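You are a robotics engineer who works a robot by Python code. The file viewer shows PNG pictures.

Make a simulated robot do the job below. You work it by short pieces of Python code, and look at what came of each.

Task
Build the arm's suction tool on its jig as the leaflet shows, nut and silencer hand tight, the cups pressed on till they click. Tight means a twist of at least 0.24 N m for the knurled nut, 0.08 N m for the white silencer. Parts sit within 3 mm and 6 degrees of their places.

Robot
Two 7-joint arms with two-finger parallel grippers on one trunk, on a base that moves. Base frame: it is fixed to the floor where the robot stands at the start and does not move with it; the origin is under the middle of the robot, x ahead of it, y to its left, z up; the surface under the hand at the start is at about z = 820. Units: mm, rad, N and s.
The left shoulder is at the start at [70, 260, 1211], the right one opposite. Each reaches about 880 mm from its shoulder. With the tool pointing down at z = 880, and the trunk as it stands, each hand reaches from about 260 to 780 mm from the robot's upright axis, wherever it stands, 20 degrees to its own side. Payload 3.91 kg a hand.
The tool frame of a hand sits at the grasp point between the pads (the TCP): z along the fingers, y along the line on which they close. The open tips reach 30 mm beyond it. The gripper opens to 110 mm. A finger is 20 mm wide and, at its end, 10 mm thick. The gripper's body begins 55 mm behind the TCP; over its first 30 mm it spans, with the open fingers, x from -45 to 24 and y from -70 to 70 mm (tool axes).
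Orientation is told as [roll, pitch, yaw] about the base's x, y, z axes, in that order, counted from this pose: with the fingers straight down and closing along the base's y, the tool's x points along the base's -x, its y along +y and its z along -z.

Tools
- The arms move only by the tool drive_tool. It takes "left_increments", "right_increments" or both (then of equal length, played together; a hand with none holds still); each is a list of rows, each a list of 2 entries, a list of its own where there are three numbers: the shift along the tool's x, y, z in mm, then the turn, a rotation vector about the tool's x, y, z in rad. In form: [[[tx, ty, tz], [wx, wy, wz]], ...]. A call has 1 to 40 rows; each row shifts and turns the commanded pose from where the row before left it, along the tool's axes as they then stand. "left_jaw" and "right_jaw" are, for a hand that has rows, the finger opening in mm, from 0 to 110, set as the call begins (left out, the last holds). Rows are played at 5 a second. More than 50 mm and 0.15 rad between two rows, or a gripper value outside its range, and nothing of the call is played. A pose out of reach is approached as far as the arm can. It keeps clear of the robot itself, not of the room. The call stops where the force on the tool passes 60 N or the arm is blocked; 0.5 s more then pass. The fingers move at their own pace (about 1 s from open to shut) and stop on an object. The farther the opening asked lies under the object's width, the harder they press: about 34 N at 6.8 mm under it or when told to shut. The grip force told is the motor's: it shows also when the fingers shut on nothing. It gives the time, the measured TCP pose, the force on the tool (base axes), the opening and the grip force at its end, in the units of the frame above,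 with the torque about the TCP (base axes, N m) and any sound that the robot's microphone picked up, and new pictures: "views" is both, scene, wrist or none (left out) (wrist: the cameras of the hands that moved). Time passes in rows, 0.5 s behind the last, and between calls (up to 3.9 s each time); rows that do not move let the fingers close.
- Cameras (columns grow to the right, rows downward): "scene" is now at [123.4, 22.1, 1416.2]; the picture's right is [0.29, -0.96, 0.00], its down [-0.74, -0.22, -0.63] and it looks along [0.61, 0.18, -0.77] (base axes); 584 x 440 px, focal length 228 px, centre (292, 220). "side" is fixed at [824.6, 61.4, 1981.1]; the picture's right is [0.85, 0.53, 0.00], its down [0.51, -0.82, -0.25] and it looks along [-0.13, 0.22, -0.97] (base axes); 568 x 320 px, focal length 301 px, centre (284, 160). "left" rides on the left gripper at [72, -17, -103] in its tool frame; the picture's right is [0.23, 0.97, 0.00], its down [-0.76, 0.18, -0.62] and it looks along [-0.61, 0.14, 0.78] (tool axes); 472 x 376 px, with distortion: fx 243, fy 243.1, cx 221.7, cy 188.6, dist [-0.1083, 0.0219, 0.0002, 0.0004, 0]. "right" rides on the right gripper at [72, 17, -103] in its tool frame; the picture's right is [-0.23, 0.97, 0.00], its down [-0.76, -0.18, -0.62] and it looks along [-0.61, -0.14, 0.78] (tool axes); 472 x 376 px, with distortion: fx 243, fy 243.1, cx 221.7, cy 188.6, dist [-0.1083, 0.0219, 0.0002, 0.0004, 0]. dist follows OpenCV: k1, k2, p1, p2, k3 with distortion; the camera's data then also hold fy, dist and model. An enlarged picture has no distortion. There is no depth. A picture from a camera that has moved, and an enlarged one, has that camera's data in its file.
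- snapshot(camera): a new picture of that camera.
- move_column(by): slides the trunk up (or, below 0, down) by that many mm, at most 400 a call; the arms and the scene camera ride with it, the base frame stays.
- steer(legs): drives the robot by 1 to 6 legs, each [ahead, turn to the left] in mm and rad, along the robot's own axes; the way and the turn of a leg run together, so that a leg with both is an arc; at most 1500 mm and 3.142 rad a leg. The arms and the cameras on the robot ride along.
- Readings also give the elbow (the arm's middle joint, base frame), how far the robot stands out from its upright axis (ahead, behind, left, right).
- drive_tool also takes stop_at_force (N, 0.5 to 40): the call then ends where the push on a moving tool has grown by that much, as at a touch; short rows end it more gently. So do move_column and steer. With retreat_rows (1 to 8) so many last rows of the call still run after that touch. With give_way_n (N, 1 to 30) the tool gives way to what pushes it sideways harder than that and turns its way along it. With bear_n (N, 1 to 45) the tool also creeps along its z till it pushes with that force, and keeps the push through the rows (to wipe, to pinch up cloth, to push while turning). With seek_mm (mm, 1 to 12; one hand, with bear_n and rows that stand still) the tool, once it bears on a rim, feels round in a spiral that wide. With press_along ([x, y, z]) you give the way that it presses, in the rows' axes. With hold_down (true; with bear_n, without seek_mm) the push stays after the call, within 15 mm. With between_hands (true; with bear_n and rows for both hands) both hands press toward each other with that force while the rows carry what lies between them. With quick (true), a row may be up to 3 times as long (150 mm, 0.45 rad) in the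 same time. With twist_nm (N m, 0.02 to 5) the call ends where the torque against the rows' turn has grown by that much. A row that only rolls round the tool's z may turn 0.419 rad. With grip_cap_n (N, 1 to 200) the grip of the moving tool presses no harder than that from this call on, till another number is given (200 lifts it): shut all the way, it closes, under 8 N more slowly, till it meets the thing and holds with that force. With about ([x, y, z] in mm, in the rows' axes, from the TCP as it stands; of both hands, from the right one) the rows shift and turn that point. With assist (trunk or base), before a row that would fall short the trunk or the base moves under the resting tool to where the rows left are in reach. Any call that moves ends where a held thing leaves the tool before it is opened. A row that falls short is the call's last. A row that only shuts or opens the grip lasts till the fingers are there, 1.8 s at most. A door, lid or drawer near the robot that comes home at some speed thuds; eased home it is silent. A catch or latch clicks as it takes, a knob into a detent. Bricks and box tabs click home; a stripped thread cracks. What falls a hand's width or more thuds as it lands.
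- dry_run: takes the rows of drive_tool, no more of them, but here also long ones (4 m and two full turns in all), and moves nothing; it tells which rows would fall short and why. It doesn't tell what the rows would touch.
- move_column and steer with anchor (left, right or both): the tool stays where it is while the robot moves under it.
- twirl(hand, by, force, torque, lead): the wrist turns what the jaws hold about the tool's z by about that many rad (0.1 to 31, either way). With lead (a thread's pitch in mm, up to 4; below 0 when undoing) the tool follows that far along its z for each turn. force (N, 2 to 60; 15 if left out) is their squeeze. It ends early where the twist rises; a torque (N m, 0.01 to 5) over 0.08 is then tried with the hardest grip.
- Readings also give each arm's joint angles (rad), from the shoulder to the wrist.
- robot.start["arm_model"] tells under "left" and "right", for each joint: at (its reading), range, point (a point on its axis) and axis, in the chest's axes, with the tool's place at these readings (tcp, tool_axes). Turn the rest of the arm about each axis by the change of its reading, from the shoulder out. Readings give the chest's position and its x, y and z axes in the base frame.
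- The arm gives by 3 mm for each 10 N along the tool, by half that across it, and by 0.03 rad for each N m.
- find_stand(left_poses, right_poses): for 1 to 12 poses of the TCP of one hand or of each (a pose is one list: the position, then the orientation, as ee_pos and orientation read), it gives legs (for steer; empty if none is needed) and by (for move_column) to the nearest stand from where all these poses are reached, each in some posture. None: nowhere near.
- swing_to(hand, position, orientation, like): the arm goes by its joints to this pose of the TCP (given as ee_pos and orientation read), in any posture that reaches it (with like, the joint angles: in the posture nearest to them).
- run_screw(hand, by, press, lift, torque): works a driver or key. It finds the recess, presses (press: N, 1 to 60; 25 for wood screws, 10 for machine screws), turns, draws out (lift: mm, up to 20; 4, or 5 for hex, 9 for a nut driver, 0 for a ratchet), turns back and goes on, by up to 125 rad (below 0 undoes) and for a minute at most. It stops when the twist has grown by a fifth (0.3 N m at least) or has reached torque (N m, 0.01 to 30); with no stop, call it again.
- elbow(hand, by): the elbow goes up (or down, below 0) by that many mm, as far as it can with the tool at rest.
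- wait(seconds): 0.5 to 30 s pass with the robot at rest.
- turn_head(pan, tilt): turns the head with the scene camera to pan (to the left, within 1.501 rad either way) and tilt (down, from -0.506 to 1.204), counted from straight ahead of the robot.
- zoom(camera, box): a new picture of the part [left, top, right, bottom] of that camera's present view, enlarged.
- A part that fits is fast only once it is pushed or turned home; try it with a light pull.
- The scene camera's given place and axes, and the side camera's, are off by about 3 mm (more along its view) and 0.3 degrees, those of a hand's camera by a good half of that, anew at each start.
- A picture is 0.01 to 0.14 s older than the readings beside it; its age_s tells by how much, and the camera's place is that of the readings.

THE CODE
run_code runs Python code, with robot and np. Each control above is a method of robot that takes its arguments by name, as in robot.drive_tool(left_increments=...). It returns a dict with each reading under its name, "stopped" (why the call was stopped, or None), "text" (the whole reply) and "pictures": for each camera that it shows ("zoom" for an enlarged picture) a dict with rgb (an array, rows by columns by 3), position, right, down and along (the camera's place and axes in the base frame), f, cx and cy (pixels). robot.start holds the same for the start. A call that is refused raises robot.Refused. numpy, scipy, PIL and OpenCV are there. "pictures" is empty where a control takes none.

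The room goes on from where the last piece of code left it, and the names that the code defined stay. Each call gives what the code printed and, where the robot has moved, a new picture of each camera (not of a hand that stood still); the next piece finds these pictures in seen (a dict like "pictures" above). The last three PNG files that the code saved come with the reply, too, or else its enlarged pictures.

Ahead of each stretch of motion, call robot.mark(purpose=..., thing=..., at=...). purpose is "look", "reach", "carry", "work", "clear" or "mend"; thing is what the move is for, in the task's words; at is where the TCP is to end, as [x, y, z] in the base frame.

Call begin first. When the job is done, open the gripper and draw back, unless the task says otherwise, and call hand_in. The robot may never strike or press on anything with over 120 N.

Request:
begin()

```text
The code runs in /workdir/runs/start0.
time: 0.0
left_ee_pos: [505.7, 381.0, 1132.0]
left_orientation: [0.001, 0.0, -0.001]
left_wrist_force: [0.1, 0.0, -0.6]
left_torque: [-0.03, -0.01, 0.03]
left_finger_gap: 109.9
left_grasp_force: 0.0
left_joint angles: [-0.607, 2.536, 0.532, 1.796, -1.051, 0.644, 2.522]
left_elbow: [275.1, 463.6, 1454.5]
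right_ee_pos: [456.0, -45.8, 1122.6]
right_orientation: [0.0, 0.0, 0.0]
right_wrist_force: [-1.0, 0.9, 0.4]
right_torque: [0.05, -0.03, 0.01]
right_finger_gap: 110.2
right_grasp_force: 0.0
right_joint angles: [2.147, 0.138, -1.747, 1.826, -1.328, 0.527, -3.011]
right_elbow: [392.9, -283.0, 1413.3]
trunk travel left (down, up): [-721.0, 219.0]
robot x, y, heading: [-3.2, 1.0, 0.003]
stands out: [559.0, 284.0, 545.0, 344.0]
chest position: [-0.1, 0.9, 1210.1]
chest axes: [[1.0, 0.0, -0.0002], [0.0, 1.0, -0.0001], [0.0002, 0.0001, 1.0]]
head pan, tilt: [0.291, 0.885]
at 0 s; pictures: scene, right, left, side
```

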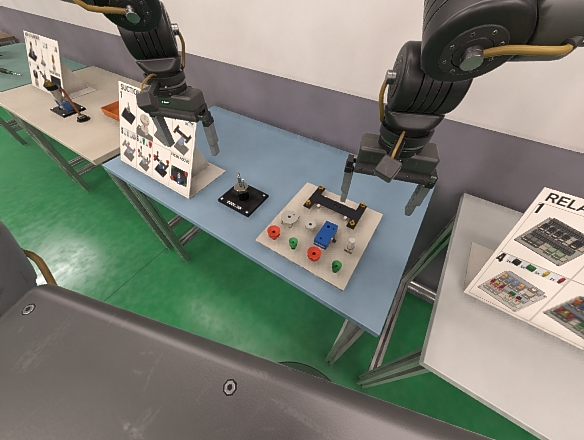

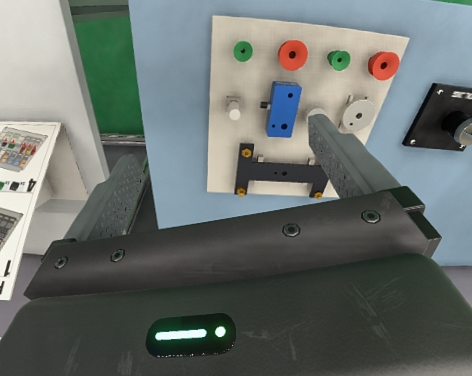

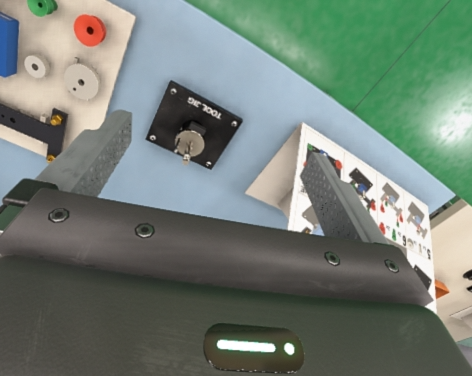

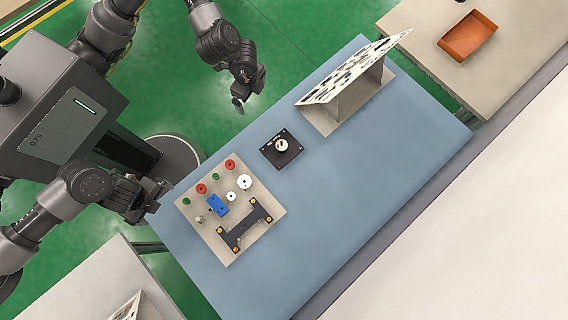

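```python
from PIL import Image
def sv(p,name):
    Image.fromarray(p['rgb']).save(name)
def zm(cam,box,name):
    r=robot.zoom(camera=cam,box=box)
    p=r['pictures']['zoom']; sv(p,name); return p
z1=zm('scene',[105,70,215,205],'z1.png')
z2=zm('scene',[250,175,390,295],'z2.png')
z3=zm('scene',[210,160,280,225],'z3.png')
print({k:v for k,v in z1.items() if k!='rgb'}, z1['rgb'].shape)
print(robot.start.keys())
print(robot.start['arm_model'])
```

```text
{'position': array([ 123.4,   22.1, 1416.2]), 'right': array([ 2.872e-01, -9.579e-01,  1.000e-04]), 'down': array([-0.7414, -0.2224, -0.6331]), 'along': array([ 0.6065,  0.1818, -0.7741]), 'f': 744.7, 'cx': 722.2, 'cy': 488.9, 'age_s': 0.028} (440, 584, 3)
dict_keys(['stopped', 'text', 'time', 'left_ee_pos', 'left_orientation', 'left_wrist_force', 'left_torque', 'left_finger_gap', 'left_grasp_force', 'left_joint angles', 'left_elbow', 'right_ee_pos', 'right_orientation', 'right_wrist_force', 'right_torque', 'right_finger_gap', 'right_grasp_force', 'right_joint angles', 'right_elbow', 'trunk travel left (down, up)', 'robot x, y, heading', 'stands out', 'chest position', 'chest axes', 'head pan, tilt', 'pictures', 'arm_model'])
{'left': {'at': [-0.60668, 2.53527, 0.53267, 1.79647, -1.04999, 0.64455, 2.52218], 'range': [[-1.15192, 2.96706], [-0.40143, 2.56563], [-2.56563, 2.56563], [0.03491, 2.51327], [-1.46608, 1.46608], [-2.00713, 2.00713], [-3.00197, 3.00197]], 'point': [[69.8, 187.6, 0.1], [69.8, 260.0, 0.1], [123.0, 324.7, 76.8], [274.1, 462.6, 247.8], [467.4, 353.0, 174.1], [505.4, 380.0, 112.2], [505.4, 380.0, 57.2]], 'axis': [[0.0, -1.0, -0.0001], [0.8217, 0.0001, -0.5699], [-0.4683, -0.5697, -0.6753], [0.1375, 0.708, -0.6927], [-0.6518, -0.4619, -0.6015], [-0.5785, 0.8157, 0.0006], [-0.0003, -0.0009, 1.0]], 'slides':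 [False, False, False, False, False, False, False], 'tcp': [505.4, 380.2, -77.8], 'tool_axes': [[-1.0, 0.0025, -0.0003], [0.0025, 1.0, 0.0009], [0.0003, 0.0009, -1.0]]}, 'right': {'at': [2.14658, 0.13806, -1.74795, 1.82649, -1.3275, 0.52691, -3.00999], 'range': [[-1.15192, 2.96706], [-0.40143, 2.56563], [-2.56563, 2.56563], [0.03491, 2.51327], [-1.46608, 1.46608], [-2.00713, 2.00713], [-3.00197, 3.00197]], 'point': [[69.8, -188.0, 0.1], [69.8, -260.3, 0.0], [164.1, -275.9, 61.3], [390.6, -282.2, 201.9], [415.5, -51.7, 169.2], [454.2, -46.5, 102.2], [454.2, -46.5, 47.2]], 'axis': [[0.0, -1.0, -0.0001], [0.5446, 0.0001, -0.8387], [0.8307, -0.1376, 0.5394], [-0.5158, 0.1744, 0.8388], [0.8567, 0.1134, 0.5032], [-0.1313, 0.9913, 0.0003], [0.0004, 0.0003, -1.0]], 'slides': [False, False, False, False, False, False, False], 'tcp': [454.2, -46.5, -87.8], 'tool_axes': [[-1.0, -0.0001, -0.0004], [-0.0001, 1.0, 0.0003], [0.0004, 0.0003, -1.0]]}}
at 0 s; pictures: z1.png, z2.png, z3.png
```

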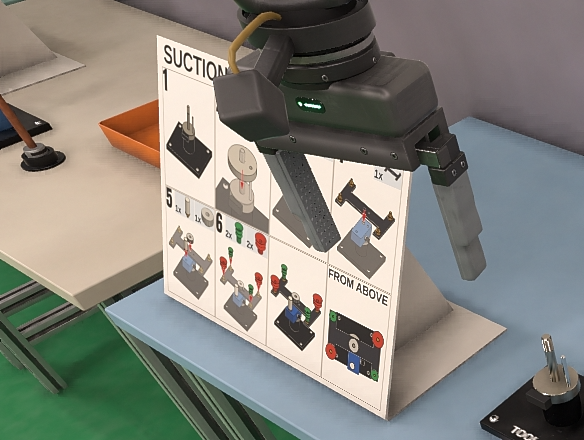

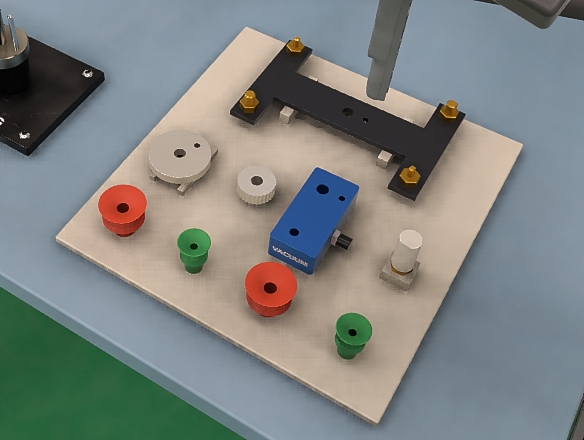

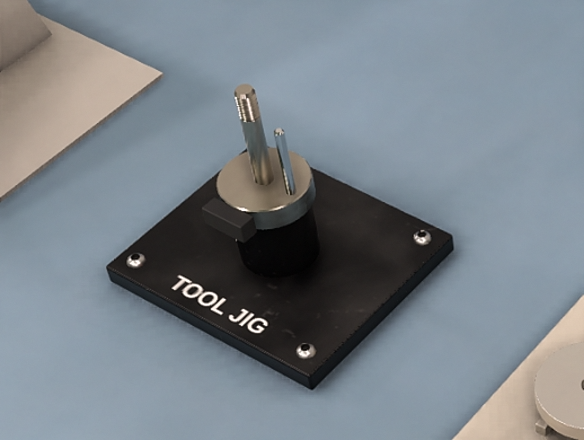

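```python
z1=zm('scene',[115,125,165,180],'z1.png')
z2=zm('scene',[150,145,200,200],'z2.png')
z3=zm('left',[285,110,445,270],'z3.png')
```

```text
at 0 s; pictures: z1.png, z2.png, z3.png
```

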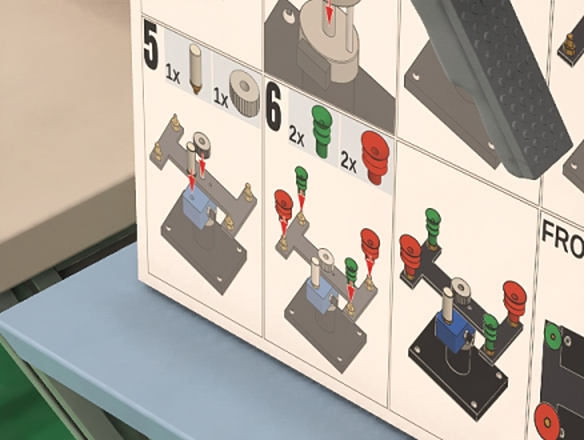

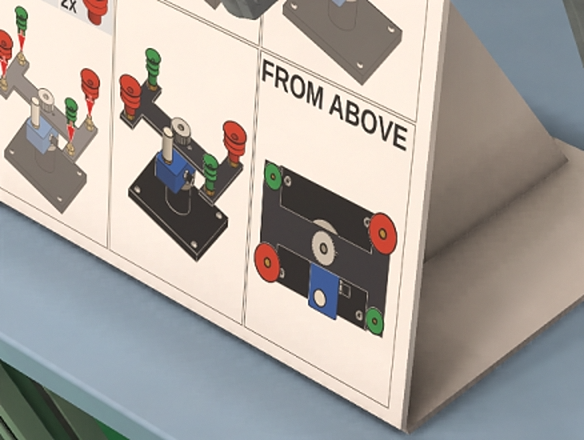

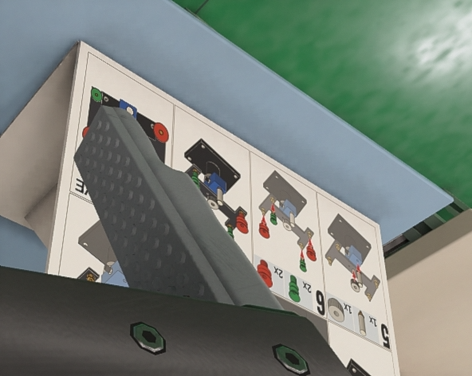

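```python
z1=zm('side',[290,20,420,115],'z1.png')
S_tray=zm('side',[165,145,295,275],'z2.png')
S_jig=zm('side',[255,122,310,177],'z3.png')
```

```text
at 0 s; pictures: z1.png, z2.png, z3.png
```

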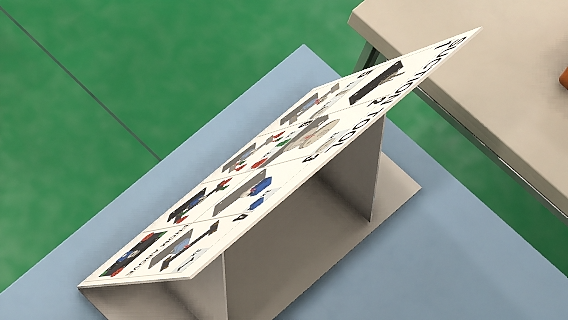

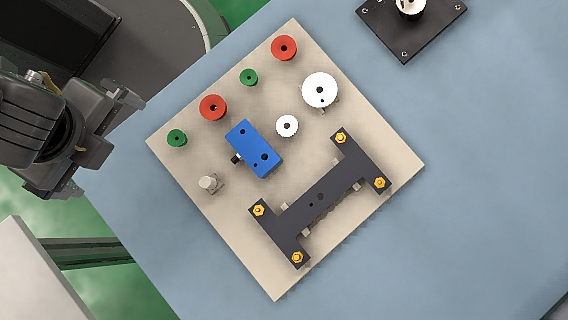

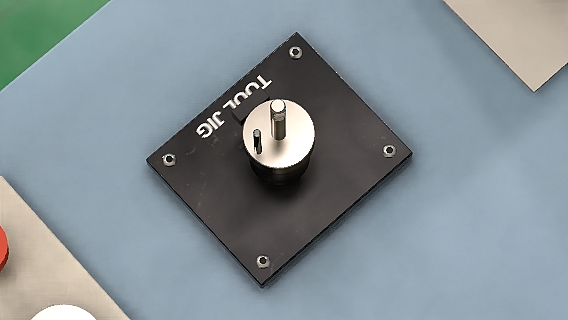

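```python
import cv2
from scipy.spatial.transform import Rotation as Rot
from scipy.optimize import least_squares
np.set_printoptions(precision=3,suppress=True,linewidth=150)
def axes(p):
    M=np.array([p['right'],p['down'],p['along']],float).T
    U,S,Vt=np.linalg.svd(M); return U@Vt
def ray(p,u,v):
    if p.get('dist') is not None and np.any(p.get('dist')):
        K=np.array([[p['f'],0,p['cx']],[0,p.get('fy',p['f']),p['cy']],[0,0,1]],float)
        x,y=cv2.undistortPoints(np.array([[[u,v]]],float),K,np.array(p['dist'],float))[0,0]
    else:
        x=(u-p['cx'])/p['f']; y=(v-p['cy'])/p['f']
    d=axes(p)@np.array([x,y,1.]); return np.array(p['position'],float), d/np.linalg.norm(d)
def onz(p,u,v,z):
    o,d=ray(p,u,v); return o+d*(z-o[2])/d[2]
def proj(p,X):
    X=np.atleast_2d(np.array(X,float)); c=(X-np.array(p['position']))@axes(p)
    if p.get('dist') is not None and np.any(p.get('dist')):
        K=np.array([[p['f'],0,p['cx']],[0,p.get('fy',p['f']),p['cy']],[0,0,1]],float)
        uv=cv2.projectPoints(c,np.zeros(3),np.zeros(3),K,np.array(p['dist'],float))[0][:,0]
    else:
        uv=np.c_[p['f']*c[:,0]/c[:,2]+p['cx'],p['f']*c[:,1]/c[:,2]+p['cy']]
    return uv if len(uv)>1 else uv[0]
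def tri(*obs):
    A=np.zeros((3,3));b=np.zeros(3);rs=[]
    for p,u,v in obs:
        o,d=ray(p,u,v);M=np.eye(3)-np.outer(d,d);A+=M;b+=M@o;rs.append((o,M))
    X=np.linalg.solve(A,b); return X,np.array([np.linalg.norm(M@(X-o)) for o,M in rs])
C_jig=zm('scene',[210,160,280,225],'z3.png')
L_jig=zm('left',[140,72,250,177],'z1.png')
R_jig=zm('right',[392,75,472,160],'z2.png')
for p in (L_jig,R_jig,C_jig,S_jig): print({k:v for k,v in p.items() if k!='rgb'},p['rgb'].shape)
print({k:v for k,v in robot.start['pictures']['left'].items() if k!='rgb'})
```

```text
{'position': array([ 433.2,  363.6, 1237.2]), 'right': array([-0.224,  0.975,  0.001]), 'down': array([0.763, 0.174, 0.622]), 'along': array([ 0.606,  0.14 , -0.783]), 'f': 834.6, 'cx': 331.9, 'cy': 416.1, 'age_s': 0.05} (376, 472, 3)
{'position': array([ 382.2,  -27.8, 1225.5]), 'right': array([ 0.227,  0.974, -0.   ]), 'down': array([ 0.761, -0.178,  0.624]), 'along': array([ 0.607, -0.142, -0.782]), 'f': 927.1, 'cx': -639.8, 'cy': 491.5, 'age_s': 0.028} (376, 472, 3)
{'position': array([ 123.4,   22.1, 1416.2]), 'right': array([ 0.287, -0.958,  0.   ]), 'down': array([-0.741, -0.222, -0.633]), 'along': array([ 0.607,  0.182, -0.774]), 'f': 1546.7, 'cx': 610.2, 'cy': 406.2, 'age_s': 0.028} (440, 584, 3)
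{'position': array([ 824.6,   61.4, 1981.1]), 'right': array([0.851, 0.525, 0.   ]), 'down': array([ 0.508, -0.823, -0.254]), 'along': array([-0.134,  0.217, -0.967]), 'f': 1752.5, 'cx': 292.7, 'cy': 221.1, 'age_s': 0.07} (320, 568, 3)
{'position': array([ 433.2,  363.6, 1237.2]), 'right': array([-0.224,  0.975,  0.001]), 'down': array([0.763, 0.174, 0.622]), 'along': array([ 0.606,  0.14 , -0.783]), 'f': 243.0, 'cx': 221.7, 'cy': 188.6, 'fy': 243.1, 'dist': array([-0.108,  0.022,  0.   ,  0.   ,  0.   ]), 'model': 'radial', 'age_s': 0.05}
at 0 s; pictures: z3.png, z1.png, z2.png
```

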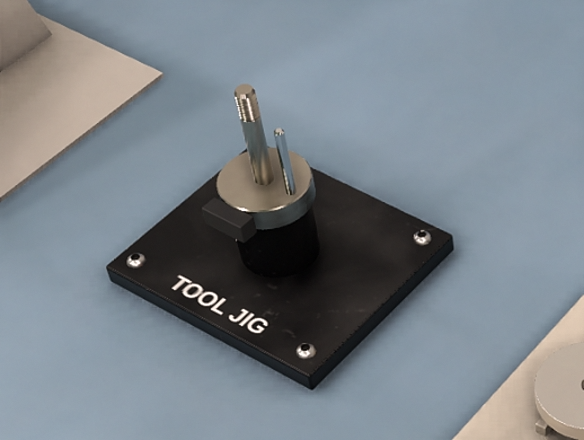

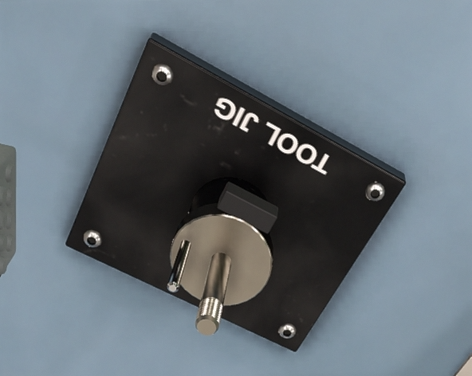

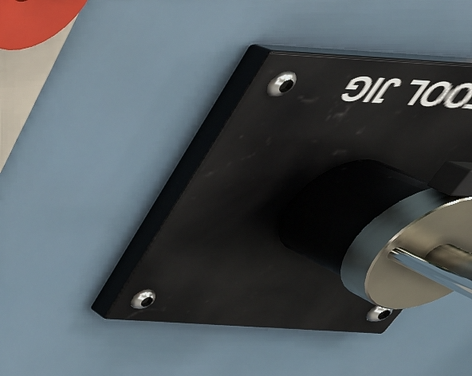

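```python
print('FR',tri((C_jig,306,348),(L_jig,162,76),(R_jig,286,85),(S_jig,168,159)))
print('FL',tri((C_jig,135,258),(L_jig,375,192),(S_jig,296,52)))
print('BR',tri((C_jig,423,235),(L_jig,92,240),(R_jig,147,302),(S_jig,263,261)))
print('BL',tri((L_jig,287,332),(R_jig,385,315),(S_jig,390,150)))
print('studtop',tri((C_jig,244.5,89),(L_jig,207,326),(S_jig,278,106)))
print('pintop',tri((C_jig,279.5,131),(L_jig,173,288),(S_jig,256.5,133)))
print('flange',tri((C_jig,264,179),(L_jig,221,259),(S_jig,278.5,134)))
C1=zm('scene',[262,200,322,255],'z1.png')
C2=zm('scene',[300,215,365,280],'z2.png')
C3=zm('scene',[298,180,372,235],'z3.png')
```

```text
FR (array([569.231, 312.772, 832.506]), array([4.016, 2.799, 1.793, 1.806]))
FL (array([602.208, 425.063, 833.39 ]), array([2.943, 2.967, 2.718]))
BR (array([662.114, 285.716, 832.018]), array([3.965, 2.786, 1.348, 1.73 ]))
BL (array([695.558, 397.596, 829.085]), array([0.812, 0.665, 0.321]))
studtop (array([632.147, 355.181, 938.68 ]), array([2.932, 2.674, 2.231]))
pintop (array([626.998, 337.685, 921.585]), array([2.747, 2.337, 2.308]))
flange (array([631.644, 355.245, 881.197]), array([3.383, 3.235, 2.723]))
at 0 s; pictures: z1.png, z2.png, z3.png
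```

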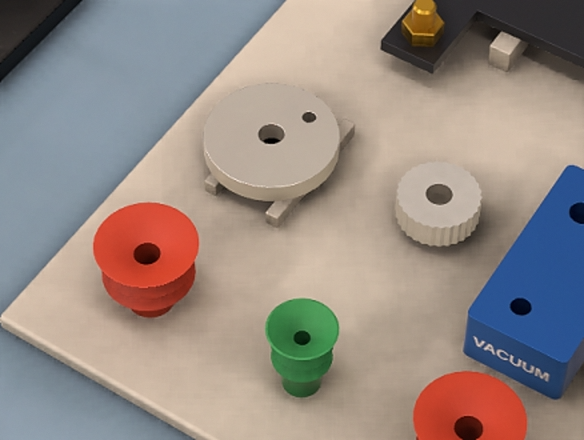

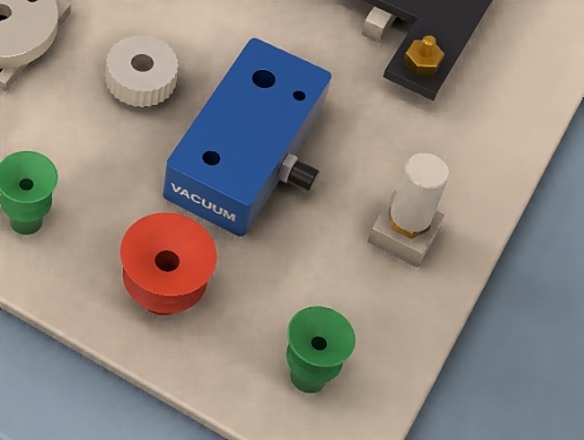

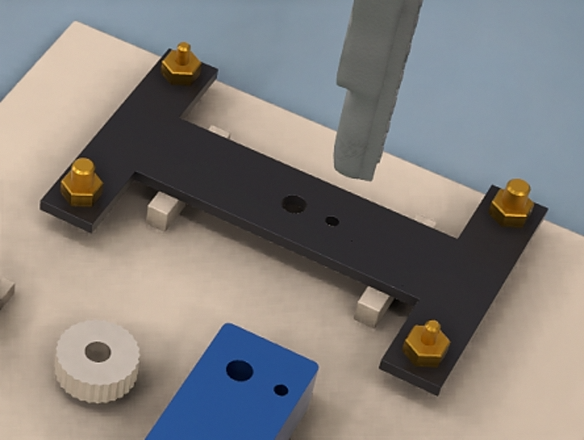

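```python
R1=zm('right',[310,40,410,140],'z1.png')
R2=zm('right',[215,30,325,145],'z2.png')
R3=zm('right',[225,130,335,210],'z3.png')
```

```text
at 0 s; pictures: z1.png, z2.png, z3.png
```

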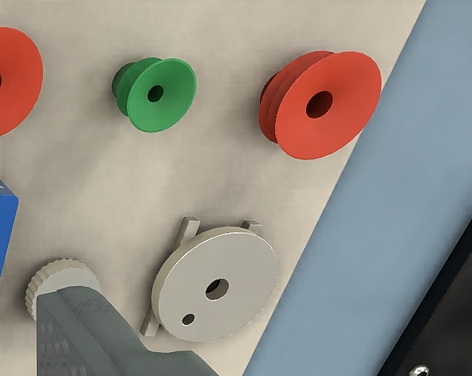

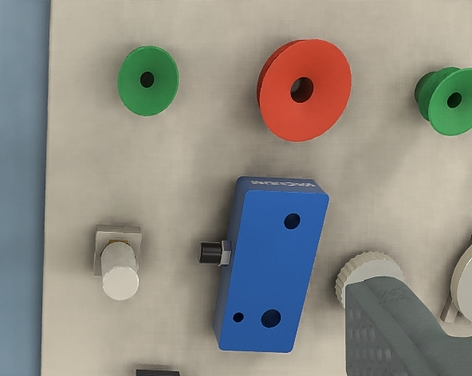

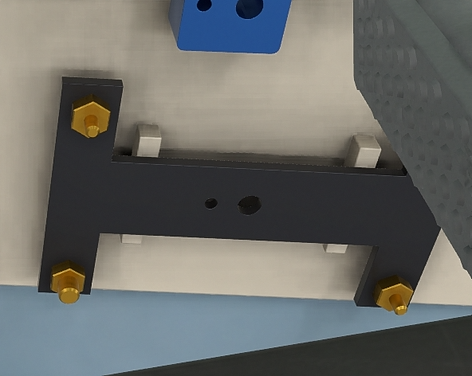

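```python
S1=zm('side',[205,155,265,205],'z1.png')
S2=zm('side',[175,178,240,230],'z2.png')
S3=zm('side',[210,195,280,257],'z3.png')
```

```text
at 0 s; pictures: z1.png, z2.png, z3.png
```

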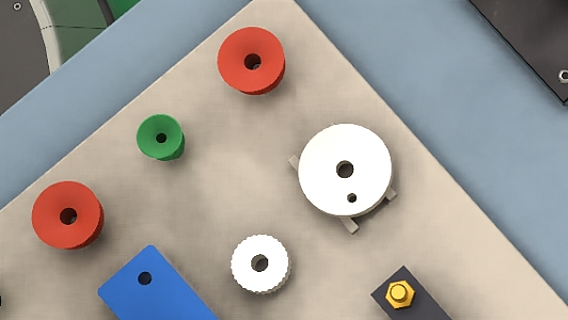

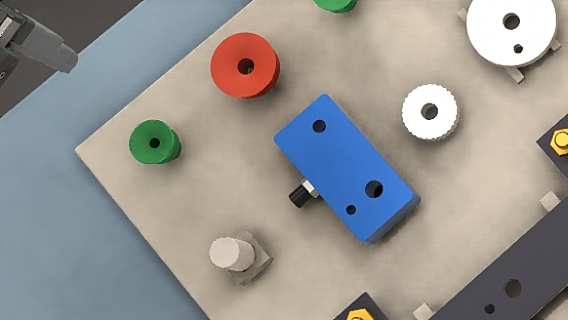

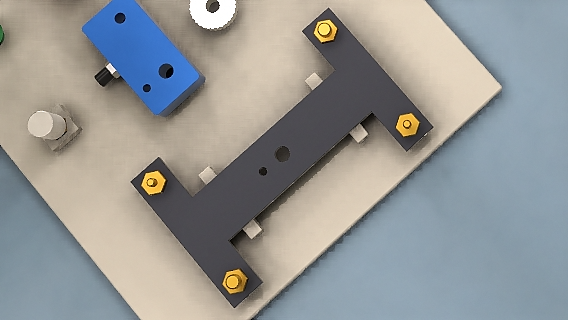

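```python
L1=zm('left',[10,30,115,115],'z1.png')
L2=zm('left',[0,0,120,60],'z2.png')
L3=zm('left',[0,90,100,170],'z3.png')
```

```text
at 0 s; pictures: z1.png, z2.png, z3.png
```

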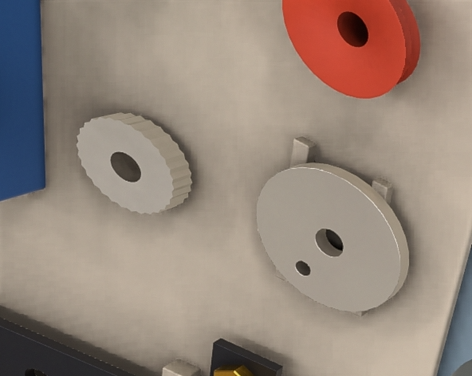

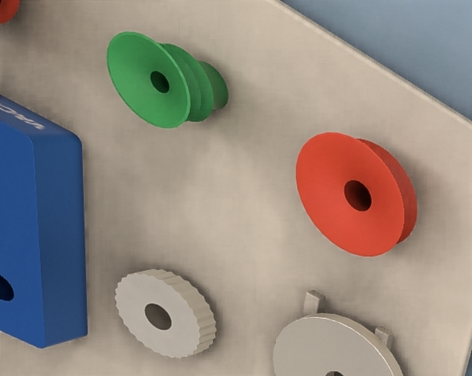

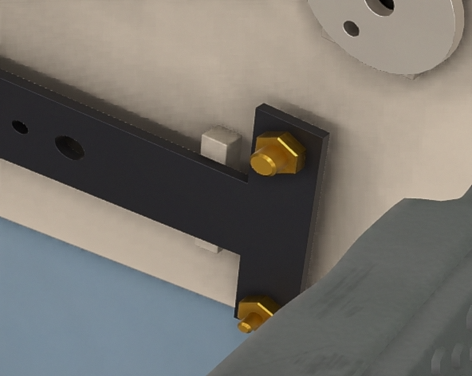

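```python
OBS=[]
def add(name,*obs):
    for cam,p,u,v in obs: OBS.append((name,cam,p,u,v))
c,l,r_,s='scene','left','right','side'
add('FR',(c,C_jig,306,348),(l,L_jig,162,76),(r_,R_jig,286,85),(s,S_jig,168,159))
add('FL',(c,C_jig,135,258),(l,L_jig,375,192),(s,S_jig,296,52))
add('BR',(c,C_jig,423,235),(l,L_jig,92,240),(r_,R_jig,147,302),(s,S_jig,263,261))
add('BL',(l,L_jig,287,332),(r_,R_jig,385,315),(s,S_jig,390,150))
add('studtop',(c,C_jig,244.5,89),(l,L_jig,207,326),(s,S_jig,278,106))
add('pintop',(c,C_jig,279.5,131),(l,L_jig,173,288),(s,S_jig,256.5,133))
add('flange',(c,C_jig,264,179),(l,L_jig,221,259),(s,S_jig,278.5,134))
add('disc',(c,C1,271,134),(r_,R1,217,289.5),(s,S1,345,169),(l,L1,329.5,242.5))
add('discpin',(c,C1,309,117),(r_,R1,188,319),(s,S1,352,198),(l,L1,302.5,268))
add('nut',(c,C1,439,194),(s,S1,260,263),(l,L1,125.5,166.5))
add('red1',(c,C1,147,253),(r_,R1,319,104.5),(s,S1,252.5,62),(l,L2,357.5,196))
add('green1',(c,C1,302,337.5),(r_,R1,155.5,93.5),(s,S1,161,138),(l,L2,159.5,82))
add('red2',(c,C2,167,260.5),(r_,R2,302,90),(s,S2,246,66))
add('green2',(c,C2,319,343),(r_,R2,147,79.5),(s,S2,154.5,143))
add('blk',(c,C2,263.5,78.5),(r_,R2,271,318.5),(s,S2,374,189))
add('blkpin',(c,C2,299,96),(r_,R2,238,317),(s,S2,351,210))
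add('blkport',(c,C2,211,158),(r_,R2,292,221),(s,S2,319,126))
add('sil',(c,C2,427,171),(r_,R2,120.5,284),(s,S2,225,252))
add('pl',(c,C3,293.5,204),(r_,R3,249,205),(s,S3,282,154),(l,L3,69.5,147))
add('plpin',(c,C3,332,221),(r_,R3,211,203.5),(s,S3,263,171),(l,L3,20,127))
add('bNL',(c,C3,84,165),(s,S3,324.5,29),(l,L3,262,163))
add('bFL',(c,C3,183.5,47),(r_,R3,401,310),(s,S3,407,124),(l,L3,243,327))
add('bNR',(c,C3,432,325),(r_,R3,91,133),(s,S3,152,182))
add('bFR',(c,C3,519,185),(r_,R3,68.5,296),(s,S3,233,282))
CAMS=['scene','side','left','right']
CE={k:np.zeros(6) for k in CAMS}
def corr(p,cam,e=None):
    e=CE[cam] if e is None else e
    A=axes(p); q=dict(p); q['position']=np.array(p['position'])+A@e[:3]
    B=A@Rot.from_rotvec(e[3:]).as_matrix(); q['right'],q['down'],q['along']=B.T; return q
def bundle(verbose=True):
    names=sorted({o[0] for o in OBS}); 
    X0=[tri(*[(corr(o[2],o[1]),o[3],o[4]) for o in OBS if o[0]==n])[0] for n in names]
    sig={'scene':[2,2,3.5]+[.004]*3,'side':[2,2,3.5]+[.004]*3,'left':[1.2,1.2,2]+[.0025]*3,'right':[1.2,1.2,2]+[.0025]*3}
    def res(x):
        E={k:x[6*i:6*i+6]*np.array(sig[k]) for i,k in enumerate(CAMS)}; P=dict(zip(names,x[24:].reshape(-1,3)))
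        out=[x[:24]]
        for n,cam,p,u,v in OBS: out.append((proj(corr(p,cam,E[cam]),P[n])-[u,v])/0.8)
        return np.concatenate(out)
    sol=least_squares(res,np.r_[np.zeros(24),np.ravel(X0)],loss='soft_l1',f_scale=2)
    x=sol.x
    for i,k in enumerate(CAMS): CE[k]=x[6*i:6*i+6]*np.array(sig[k])
    P=dict(zip(names,x[24:].reshape(-1,3)))
    cov=np.linalg.inv(sol.jac.T@sol.jac); sd=np.sqrt(np.diag(cov))[24:].reshape(-1,3)
    rr=sol.fun[24:].reshape(-1,2)*0.8
    if verbose:
        for k in CAMS: print(k,CE[k][:3],np.degrees(CE[k][3:]))
        for i,n in enumerate(names): print(n,P[n],sd[i].round(1),np.array([np.linalg.norm(rr[j]) for j,o in enumerate(OBS) if o[0]==n]).round(1))
    return P
P=bundle()
def ang(a,b): d=P[b]-P[a]; return np.degrees(np.arctan2(d[1],d[0])).round(2), np.linalg.norm(d[:2]).round(2)
for a,b in [('FR','BR'),('FR','FL'),('studtop','pintop'),('disc','discpin'),('blk','blkpin'),('blk','blkport'),('pl','plpin'),('bNR','bNL'),('bNR','bFR'),('bFR','bFL')]: print(a,b,ang(a,b))
```

```text
scene [-0.549  1.697 -2.174] [-0.209  0.151  0.07 ]
side [-0.215 -0.536 -0.441] [ 0.096 -0.03   0.178]
left [-0.821  0.593  3.279] [-0.041  0.179 -0.157]
right [ 0.309 -0.103 -1.935] [0.009 0.041 0.016]
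BL [694.336 398.325 831.758] [1.9 1.5 2.6] [0.1 0.1 0.2]
BR [661.252 286.501 831.513] [1.8 1.3 2.5] [0.8 0.3 0.5 0.2]
FL [601.737 425.775 831.068] [1.7 1.5 2.6] [0.3 0.4 0.3]
FR [568.698 313.723 831.566] [1.6 1.3 2.4] [0.3 0.8 0.2 1.3]
bFL [736.576  94.512 860.15 ] [1.9 1.2 2.4] [1.  0.3 0.8 0.9]
bFR [691.819 -59.22  860.404] [1.8 1.3 2.4] [0.7 0.8 0.2]
bNL [650.268 120.062 860.572] [1.7 1.2 2.3] [0.9 0.7 1.1]
bNR [605.77  -33.637 859.691] [1.7 1.3 2.4] [0.6 1.3 0.8]
blk [567.974  35.92  851.187] [1.6 1.2 2.4] [0.1 0.2 0.2]
blkpin [563.162  18.424 850.652] [1.6 1.2 2.4] [0.2 0.2 0.4]
blkport [517.718  49.827 851.167] [1.5 1.1 2.4] [0.  0.1 0.1]
disc [580.009 166.41  840.779] [1.5 1.1 2.3] [0.2 0.1 0.3 0.2]
discpin [593.151 153.974 840.858] [1.6 1.1 2.3] [0.1 0.5 0.4 0.4]
flange [631.006 355.827 879.433] [1.7 1.3 2.3] [0.7 0.7 0.7]
green1 [479.158 123.765 854.246] [1.4 1.1 2.2] [0.2 0.  0.3 0.2]
green2 [439.373 -10.83  854.518] [1.4 1.2 2.4] [0.3 0.4 0.1]
nut [568.285  92.773 841.944] [1.5 1.1 2.3] [0.  0.4 0.2]
pintop [626.592 338.363 919.784] [1.6 1.3 2.2] [0.5 0.9 0.8]
pl [670.848  30.538 842.828] [1.8 1.2 2.4] [0.3 0.3 0.4 0.2]
plpin [665.935  13.292 842.796] [1.8 1.2 2.4] [0.4 0.3 0.4 0.2]
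red1 [499.164 190.975 854.116] [1.4 1.1 2.3] [0.4 0.4 0.2 0.1]
red2 [459.301  56.523 854.397] [1.4 1.1 2.4] [0.2 0.1 0.2]
sil [519.98  -39.718 875.915] [1.5 1.2 2.3] [0.5 0.6 0.3]
studtop [631.57  355.767 937.078] [1.6 1.3 2.1] [0.3 0.3 0.1]
FR BR (np.float64(-16.39), np.float64(96.47))
FR FL (np.float64(73.57), np.float64(116.82))
studtop pintop (np.float64(-105.96), np.float64(18.1))
disc discpin (np.float64(-43.42), np.float64(18.09))
blk blkpin (np.float64(-105.38), np.float64(18.15))
blk blkport (np.float64(164.53), np.float64(52.14))
pl plpin (np.float64(-105.9), np.float64(17.93))
bNR bNL (np.float64(73.85), np.float64(160.01))
bNR bFR (np.float64(-16.56), np.float64(89.77))
bFR bFL (np.float64(73.77), np.float64(160.12))
at 0 s; pictures: none, as the robot has not moved
```

```python
st=robot.start['pictures']
TH=np.radians(-16.3); U=np.array([np.cos(TH),np.sin(TH),0]); V=np.array([-np.sin(TH),np.cos(TH),0]); Z=np.array([0,0,1.])
def T(*obs): return tri(*[(corr(p,cam),u,v) for cam,p,u,v in obs])
def loc(X,o): d=X-o; return np.array([d@U,d@V,X[2]])
print('leaf BR',T((c,st[c],189,198),(s,st[s],295,104),(l,st[l],303,123)))
print('leaf TL',T((c,st[c],119,81),(s,st[s],413,28)))
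print('leaf BL',onz(corr(st[c],c),121,160,820))
print('tray corner NL',T((c,C1,1,317),(s,S1,275,-17)), 'FL',T((c,C3,75,21),(s,S3,501,87)))
# block corners
for uv in [(254,37),(334,70),(247,206),(164,167)]: print('blk',loc(onz(corr(C2,c),*uv,851.1),P['blk']))
for uv in [(245,190),(330,193),(292,353),(220,350)]: print('blkR',loc(onz(corr(R2,r_),*uv,851.1),P['blk']))
X=T((c,C2,315,179),(r_,R2,200,252),(s,S2,293,203)); print('fitting',X,loc(X[0],P['blk']))
for uv in [(41,201),(93,223),(135,171),(419,297),(381,361),(440,385),(548,207),(496,184),(459,238),(180,119),(217,68),(167,48)]: print('pl',loc(onz(corr(C3,c),*uv,842.8),P['pl']))
def w(p,cam,a,b,z): return np.linalg.norm(onz(corr(p,cam),*a,z)-onz(corr(p,cam),*b,z)).round(1)
print('disc',w(S1,s,(298,170),(392,170),841),'hole',w(C1,c,(258,134),(285,134),841),'pinhole',w(C1,c,(302,117),(316.5,117),841))
print('nut',w(S1,s,(231,263),(289,263),842),'hole',w(C1,c,(426,194),(452,194),842))
print('red',w(C1,c,(93,244),(199,244),860),'green',w(C1,c,(265,329),(339,329),860))
print('sil',w(C2,c,(405,171),(449,171),876))
print('stud',w(C_jig,c,(244,135),(264,135),908),'pin',w(C_jig,c,(279,160),(290,160),900),'flange',w(C_jig,c,(217,180),(312,180),879))
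def crop(p,box,k,name):
    im=Image.fromarray(p['rgb']).crop(box); im=im.resize((im.width*k,im.height*k),Image.BICUBIC); im.save(name)
C4=zm('scene',[225,165,260,200],'z1.png')
C5=zm('scene',[335,232,368,260],'z2.png')
C6=zm('scene',[264,220,304,254],'z3.png')
```

```text
leaf BR (array([575.551, 550.434, 820.735]), array([2.686, 3.584, 1.616]))
leaf TL (array([ 834.176,  904.155, 1083.093]), array([0.949, 0.949]))
leaf BL [693.002 952.436 820.   ]
tray corner NL (array([473.991, 244.15 , 824.234]), array([0.249, 0.249])) FL (array([779.134, 154.296, 823.936]), array([0.163, 0.163]))
blk [ 19.648  15.037 851.1  ]
blk [ 22.238 -25.092 851.1  ]
blk [-65.814 -25.765 851.1  ]
blk [-67.594  14.347 851.1  ]
blkR [-65.484 -27.194 851.1  ]
blkR [-66.403  14.839 851.1  ]
blkR [ 19.775  16.465 851.1  ]
blkR [ 20.181 -24.543 851.1  ]
fitting (array([527.752,   3.31 , 839.353]), array([0.35 , 0.661, 0.64 ])) [-29.452 -42.588 839.353]
pl [-57.774  92.753 842.8  ]
pl [-56.652  67.423 842.8  ]
pl [-19.972  67.34  842.8  ]
pl [-19.029 -66.638 842.8  ]
pl [-58.463 -67.375 842.8  ]
pl [-56.827 -92.147 842.8  ]
pl [ 58.229 -92.944 842.8  ]
pl [ 58.868 -68.861 842.8  ]
pl [ 20.568 -67.697 842.8  ]
pl [ 19.334  66.118 842.8  ]
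pl [ 58.11   67.626 842.8  ]
pl [ 57.489  93.534 842.8  ]
disc 56.5 hole 11.1 pinhole 6.0
nut 34.4 hole 10.4
red 40.1 green 27.0
sil 18.5
stud 9.9 pin 5.4 flange 48.2
at 0 s; pictures: z1.png, z2.png, z3.png
```

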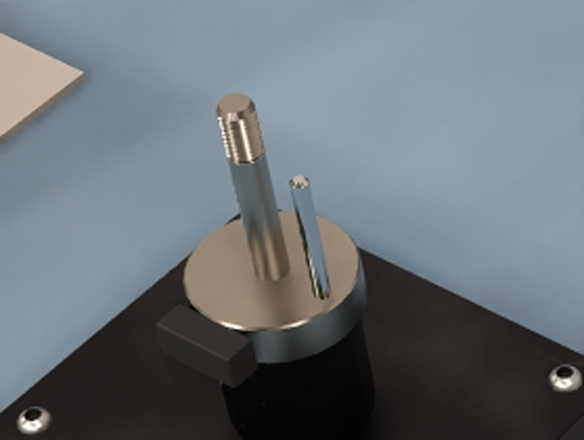

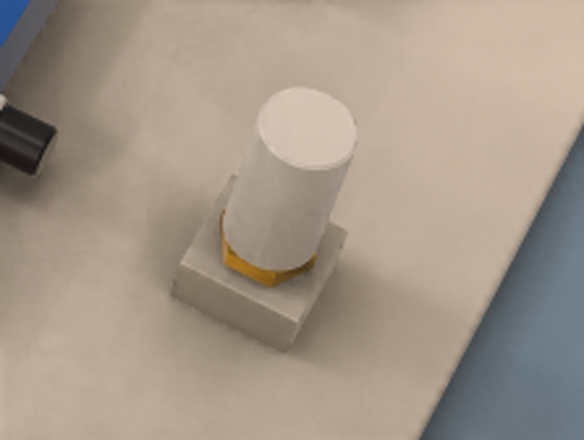

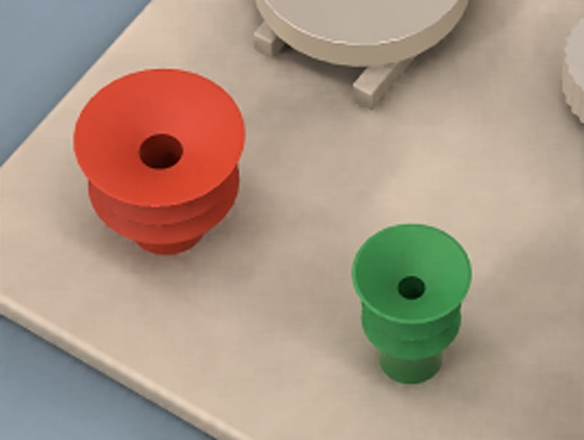

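```python
X=T((c,C_jig,202,209),(l,L_jig,277,216)); print('box',X,loc(X[0],P['flange']))
X=T((c,C_jig,239,226),(l,L_jig,224,193)); print('box',X,loc(X[0],P['flange']))
R0=np.diag([-1.,1,-1])
def Ryaw(deg): return Rot.from_euler('z',deg,degrees=True).as_matrix()@R0
def pose(r,h='left'): return np.array(r[h+'_ee_pos'],float), Rot.from_euler('xyz',r[h+'_orientation']).as_matrix()@R0
def to_rows(p0,Ra,poses):
    rows=[]
    for p,Rb in poses:
        rows.append([list(map(float,Ra.T@(p-p0))),list(map(float,Rot.from_matrix(Ra.T@Rb).as_rotvec()))]); p0,Ra=p,Rb
    return rows
def plan(p0,Ra,wps,Rb=None,vmax=36,acc=9,wmax=0.13,blend=45,rspan=(0,1),n=None):
    """rounded path through wps; orientation eased over the share rspan of the time"""
    Rb=Ra if Rb is None else Rb
    pts=[np.array(p0,float)]+[np.array(w,float) for w in wps]; dense=[pts[0]]
    for i in range(1,len(pts)-1):
        a,b,cc=pts[i-1],pts[i],pts[i+1]; la,lc=np.linalg.norm(a-b),np.linalg.norm(cc-b)
        s_=b+(a-b)/la*min(blend,la*.5); e_=b+(cc-b)/lc*min(blend,lc*.5)
        dense+=[(1-t)**2*s_+2*t*(1-t)*b+t*t*e_ for t in np.linspace(0,1,25)]
    dense.append(pts[-1]); dense=np.array(dense)
    sl=np.r_[0,np.cumsum(np.linalg.norm(np.diff(dense,axis=0),axis=1)+1e-9)]; Ln=sl[-1]
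    rv=Rot.from_matrix(Ra.T@Rb).as_rotvec(); an=np.linalg.norm(rv)
    def ease(t,k=.3):
        t=np.clip(t,0,1); v=1/(1-k)
        return np.where(t<k,v*t*t/(2*k),np.where(t>1-k,1-v*(1-t)**2/(2*k),v*(t-k/2)))
    if n is None: n=int(np.ceil(max(1,Ln/.7/vmax,np.sqrt(Ln/.21/acc),an/.7/wmax/(rspan[1]-rspan[0]))))
    out=[]
    for t in np.arange(1,n+1)/n:
        d=ease(t)*Ln; p=np.array([np.interp(d,sl,dense[:,k]) for k in range(3)])
        out.append((p,Ra@Rot.from_rotvec(rv*ease((t-rspan[0])/(rspan[1]-rspan[0]))).as_matrix()))
    return out
LAST=robot.start
p0,Ra=pose(LAST)
seq=[((580,166,930),-16.3),((580,166,863),-16.3),((580,166,1000),-16.3),((631,356,1000),-79),((631,356,910),-79),((631,356,1000),-79),((568,31,860),-16.3),((631,356,1000),-16.3),((671,30,868),-106.3),((631,356,1000),-106.3),((520,-40,880),-16.3),((439,-11,865),-16.3),((697,420,1000),-16.3)]
for k in (5,10,13):
    try: print(robot.dry_run(left_increments=to_rows(p0,Ra,[(np.array(a,float),Ryaw(b)) for a,b in seq[max(0,k-5):k]]))['text'])
    except robot.Refused as e: print(e)
for h in ('left','right'):
    p,R=pose(LAST,h); print(R.T@(st[h]['position']-p)); print((R.T@axes(st[h])).T)
```

```text
box (array([603.782, 377.564, 877.96 ]), array([0.081, 0.081])) [-32.231  13.223 877.96 ]
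box (array([596.28 , 352.679, 880.799]), array([0.801, 0.801])) [-32.447 -12.768 880.799]
left hand would fall short: row 1, 2, 3, 4, 5 (row 1: joint 1, 2 at its end (1 is at the shoulder); short by 150.0 mm and 0.14 rad; another posture of the arm reaches the last pose; with assist the robot looks for a place from which the rows are in reach)
left hand would fall short: row 1, 2, 3, 4, 5 (row 1: joint 1, 2 at its end (1 is at the shoulder); short by 38.0 mm and 0.279 rad; another posture of the arm reaches the last pose; with assist the robot looks for a place from which the rows are in reach)
left hand would fall short: row 1, 2, 3, 4, 5 (row 1: joint 1, 2, 5 at its end (1 is at the shoulder); short by 333.0 mm and 1.326 rad; the last pose is in reach with the trunk moved by -50.0 mm; with assist the robot looks for a place from which the rows are in reach)
[  72.483  -17.367 -105.217]
[[ 0.224  0.974 -0.   ]
 [-0.763  0.175 -0.622]
 [-0.606  0.14   0.783]]
[  73.8   18.  -102.9]
[[-0.227  0.974  0.   ]
 [-0.761 -0.178 -0.624]
 [-0.607 -0.142  0.782]]
at 0 s; pictures: scene, side
```

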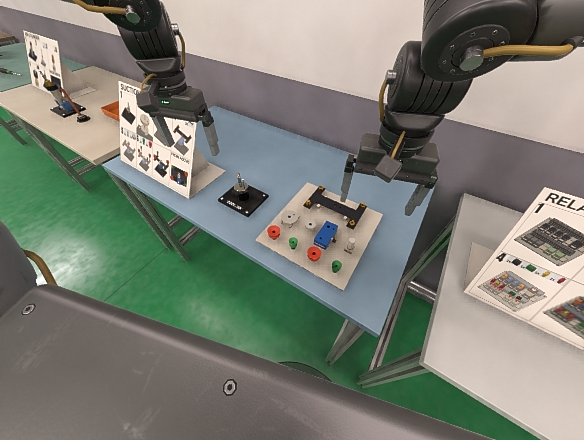

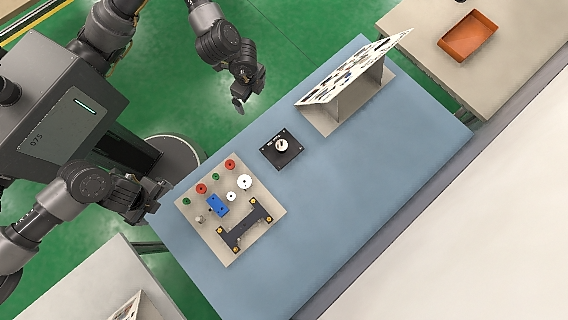

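```python
AM=robot.start['arm_model']
def fk(q,h='left',chest=np.array([0,0.9,1210.1]),full=False):
    m=AM[h]; R=np.eye(3); t=np.zeros(3); pts=[]
    for i in range(7):
        a=np.array(m['axis'][i]); a=a/np.linalg.norm(a); p=np.array(m['point'][i])
        pts.append(R@p+t+chest)
        Ri=cv2.Rodrigues(a*(q[i]-m['at'][i]))[0]; t=t+R@(p-Ri@p); R=R@Ri
    pos=R@np.array(m['tcp'])+t+chest; Rt=R@np.array(m['tool_axes']).T
    return (pos,Rt,np.array(pts)) if full else (pos,Rt)
def ik(p,R,q0,h='left',dz=0,wc=0.5,qref=None):
    rg=np.array(AM[h]['range']); mid=rg.mean(1); hw=(rg[:,1]-rg[:,0])/2; ch=np.array([0,.9,1210.1+dz])
    def f(q):
        pp,RR=fk(q,h,ch)
        return np.r_[pp-p,300*Rot.from_matrix(R.T@RR).as_rotvec(),wc*((q-mid)/hw)**3 if qref is None else wc*(q-qref)]
    so=least_squares(f,np.clip(q0,rg[:,0]+1e-3,rg[:,1]-1e-3),bounds=(rg[:,0],rg[:,1]),max_nfev=150)
    q=so.x; return q,np.linalg.norm(so.fun[:6]),np.minimum(q-rg[:,0],rg[:,1]-q).min()
tg=[((580,166,863),-16.3),((631,356,1000),-79),((631,356,910),-79),((568,31,860),-16.3),((671,30,868),-106.3),((520,-40,880),-16.3),((439,-11,865),-16.3),((697,420,1000),-16.3),((697,420,960),-16.3)]
qA=np.array(AM['left']['at']); qB=np.array([1.5,0.3,-1.2,1.4,-1.0,0.5,1.5])
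for nm,q0,dzs in (('A',qA,[0,-150]),('B',qB,[0,-100])):
  for dz in dzs:
    print(nm,dz)
    for a,b in tg:
        q,e,mg=ik(np.array(a,float),Ryaw(b),q0,dz=dz); print('  ',a,b,q.round(2),round(e,1),round(mg,2),fk(q,chest=np.array([0,.9,1210.1+dz]),full=True)[2][3].round(0))
```

```text
A 0
   (580, 166, 863) -16.3 [-1.15  2.57  0.76  1.91 -0.7   0.11  2.55] 132.9 0.0 [ 379.  449. 1324.]
   (631, 356, 1000) -79 [-1.15  2.57  0.89  1.36 -1.15  0.42  0.96] 23.3 0.0 [ 380.  447. 1327.]
   (631, 356, 910) -79 [-1.15  2.57  0.61  1.51 -0.77  0.36  1.13] 50.3 0.0 [ 379.  452. 1320.]
   (568, 31, 860) -16.3 [-1.15  2.57  0.88  2.03 -0.67  0.06  2.68] 216.3 0.0 [ 380.  447. 1327.]
   (671, 30, 868) -106.3 [-1.15  2.57  0.88  1.87 -0.65  0.12  1.  ] 251.7 0.0 [ 380.  447. 1327.]
   (520, -40, 880) -16.3 [-1.15  2.57  0.97  2.13 -0.69  0.05  2.8 ] 246.3 0.0 [ 380.  445. 1329.]
   (439, -11, 865) -16.3 [-1.15  2.57  0.93  2.27 -0.69 -0.01  2.87] 218.6 0.0 [ 380.  446. 1328.]
   (697, 420, 1000) -16.3 [-1.15  2.57  0.74  1.15 -1.02  0.52  1.9 ] 58.4 0.0 [ 379.  449. 1323.]
   (697, 420, 960) -16.3 [-1.15  2.57  0.62  1.22 -0.85  0.51  2.  ] 65.8 0.0 [ 379.  452. 1320.]
A -150
   (580, 166, 863) -16.3 [-1.15  2.57  1.16  1.82 -1.14  0.26  2.54] 82.1 0.0 [ 379.  443. 1184.]
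   (631, 356, 1000) -79 [-0.99  2.57  1.06  1.26 -1.47  0.49  0.8 ] 37.9 0.0 [ 355.  444. 1231.]
   (631, 356, 910) -79 [-1.15  2.57  1.1   1.26 -1.41  0.4   0.83] 19.3 0.0 [ 379.  444. 1183.]
   (568, 31, 860) -16.3 [-1.15  2.57  1.21  1.97 -0.98  0.21  2.74] 168.5 0.0 [ 379.  443. 1186.]
   (671, 30, 868) -106.3 [-1.15  2.57  1.17  1.79 -0.92  0.22  1.01] 208.2 0.0 [ 379.  443. 1185.]
   (520, -40, 880) -16.3 [-1.15  2.57  1.31  2.09 -0.96  0.21  2.89] 204.7 0.0 [ 378.  442. 1189.]
   (439, -11, 865) -16.3 [-1.15  2.57  1.31  2.24 -0.99  0.2   3.  ] 171.5 0.0 [ 378.  442. 1189.]
   (697, 420, 1000) -16.3 [-1.07  2.57  1.07  0.97 -1.47  0.44  1.64] 71.3 0.0 [ 368.  444. 1207.]
   (697, 420, 960) -16.3 [-1.15  2.57  1.13  0.94 -1.47  0.38  1.62] 61.6 0.0 [ 379.  443. 1183.]
B 0
   (580, 166, 863) -16.3 [ 1.63  0.27 -2.02  1.39 -1.16  0.13  2.42] 0.0 0.31 [ 442.  336. 1218.]
   (631, 356, 1000) -79 [ 1.94  0.48 -2.27  1.21 -1.2   0.49  0.89] 0.0 0.27 [ 399.  416. 1318.]
   (631, 356, 910) -79 [ 1.73  0.51 -2.15  1.15 -1.17  0.33  0.86] 0.0 0.3 [ 411.  422. 1250.]
   (568, 31, 860) -16.3 [ 1.59 -0.04 -1.98  1.19 -1.2   0.16  2.54] 0.0 0.27 [ 447.  219. 1205.]
   (671, 30, 868) -106.3 [ 1.54 -0.35 -2.57  0.43 -0.96  0.84  0.79] 4.7 0.0 [ 419.  116. 1174.]
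   (520, -40, 880) -16.3 [ 1.63 -0.17 -1.95  1.27 -1.22  0.17  2.74] 0.0 0.23 [ 438.  170. 1220.]
   (439, -11, 865) -16.3 [ 1.56 -0.05 -1.85  1.67 -1.29 -0.04  3.  ] 0.0 0.0 [ 446.  213. 1197.]
   (697, 420, 1000) -16.3 [ 1.77  0.26 -2.57  0.47 -1.22  0.91  1.58] 7.6 0.0 [ 437.  343. 1257.]
   (697, 420, 960) -16.3 [ 1.69  0.26 -2.57  0.45 -1.15  0.9   1.62] 4.7 0.0 [ 440.  342. 1230.]
B -100
   (580, 166, 863) -16.3 [ 1.87  0.27 -2.08  1.5  -1.16  0.31  2.5 ] 0.0 0.3 [ 429.  337. 1205.]
   (631, 356, 1000) -79 [ 2.15  0.4  -2.42  1.16 -1.24  0.72  0.84] 0.0 0.14 [ 381.  390. 1285.]
   (631, 356, 910) -79 [ 1.97  0.48 -2.28  1.21 -1.2   0.51  0.89] 0.0 0.26 [ 397.  414. 1225.]
   (568, 31, 860) -16.3 [ 1.83 -0.03 -2.02  1.32 -1.19  0.36  2.65] 0.0 0.28 [ 438.  223. 1193.]
   (671, 30, 868) -106.3 [ 1.79 -0.31 -2.57  0.65 -0.93  0.94  0.89] 0.0 0.0 [ 422.  128. 1161.]
   (520, -40, 880) -16.3 [ 1.87 -0.16 -1.96  1.37 -1.2   0.38  2.83] 0.0 0.17 [ 426.  174. 1209.]
   (439, -11, 865) -16.3 [ 1.69 -0.02 -1.65  1.72 -1.47  0.12  3.  ] 9.8 0.0 [ 445.  223. 1151.]
   (697, 420, 1000) -16.3 [ 1.94  0.27 -2.57  0.53 -1.37  0.92  1.49] 23.1 0.0 [ 423.  345. 1221.]
   (697, 420, 960) -16.3 [ 1.88  0.27 -2.57  0.51 -1.31  0.92  1.52] 15.5 0.0 [ 430.  344. 1196.]
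at 0 s; pictures: none, as the robot has not moved
```

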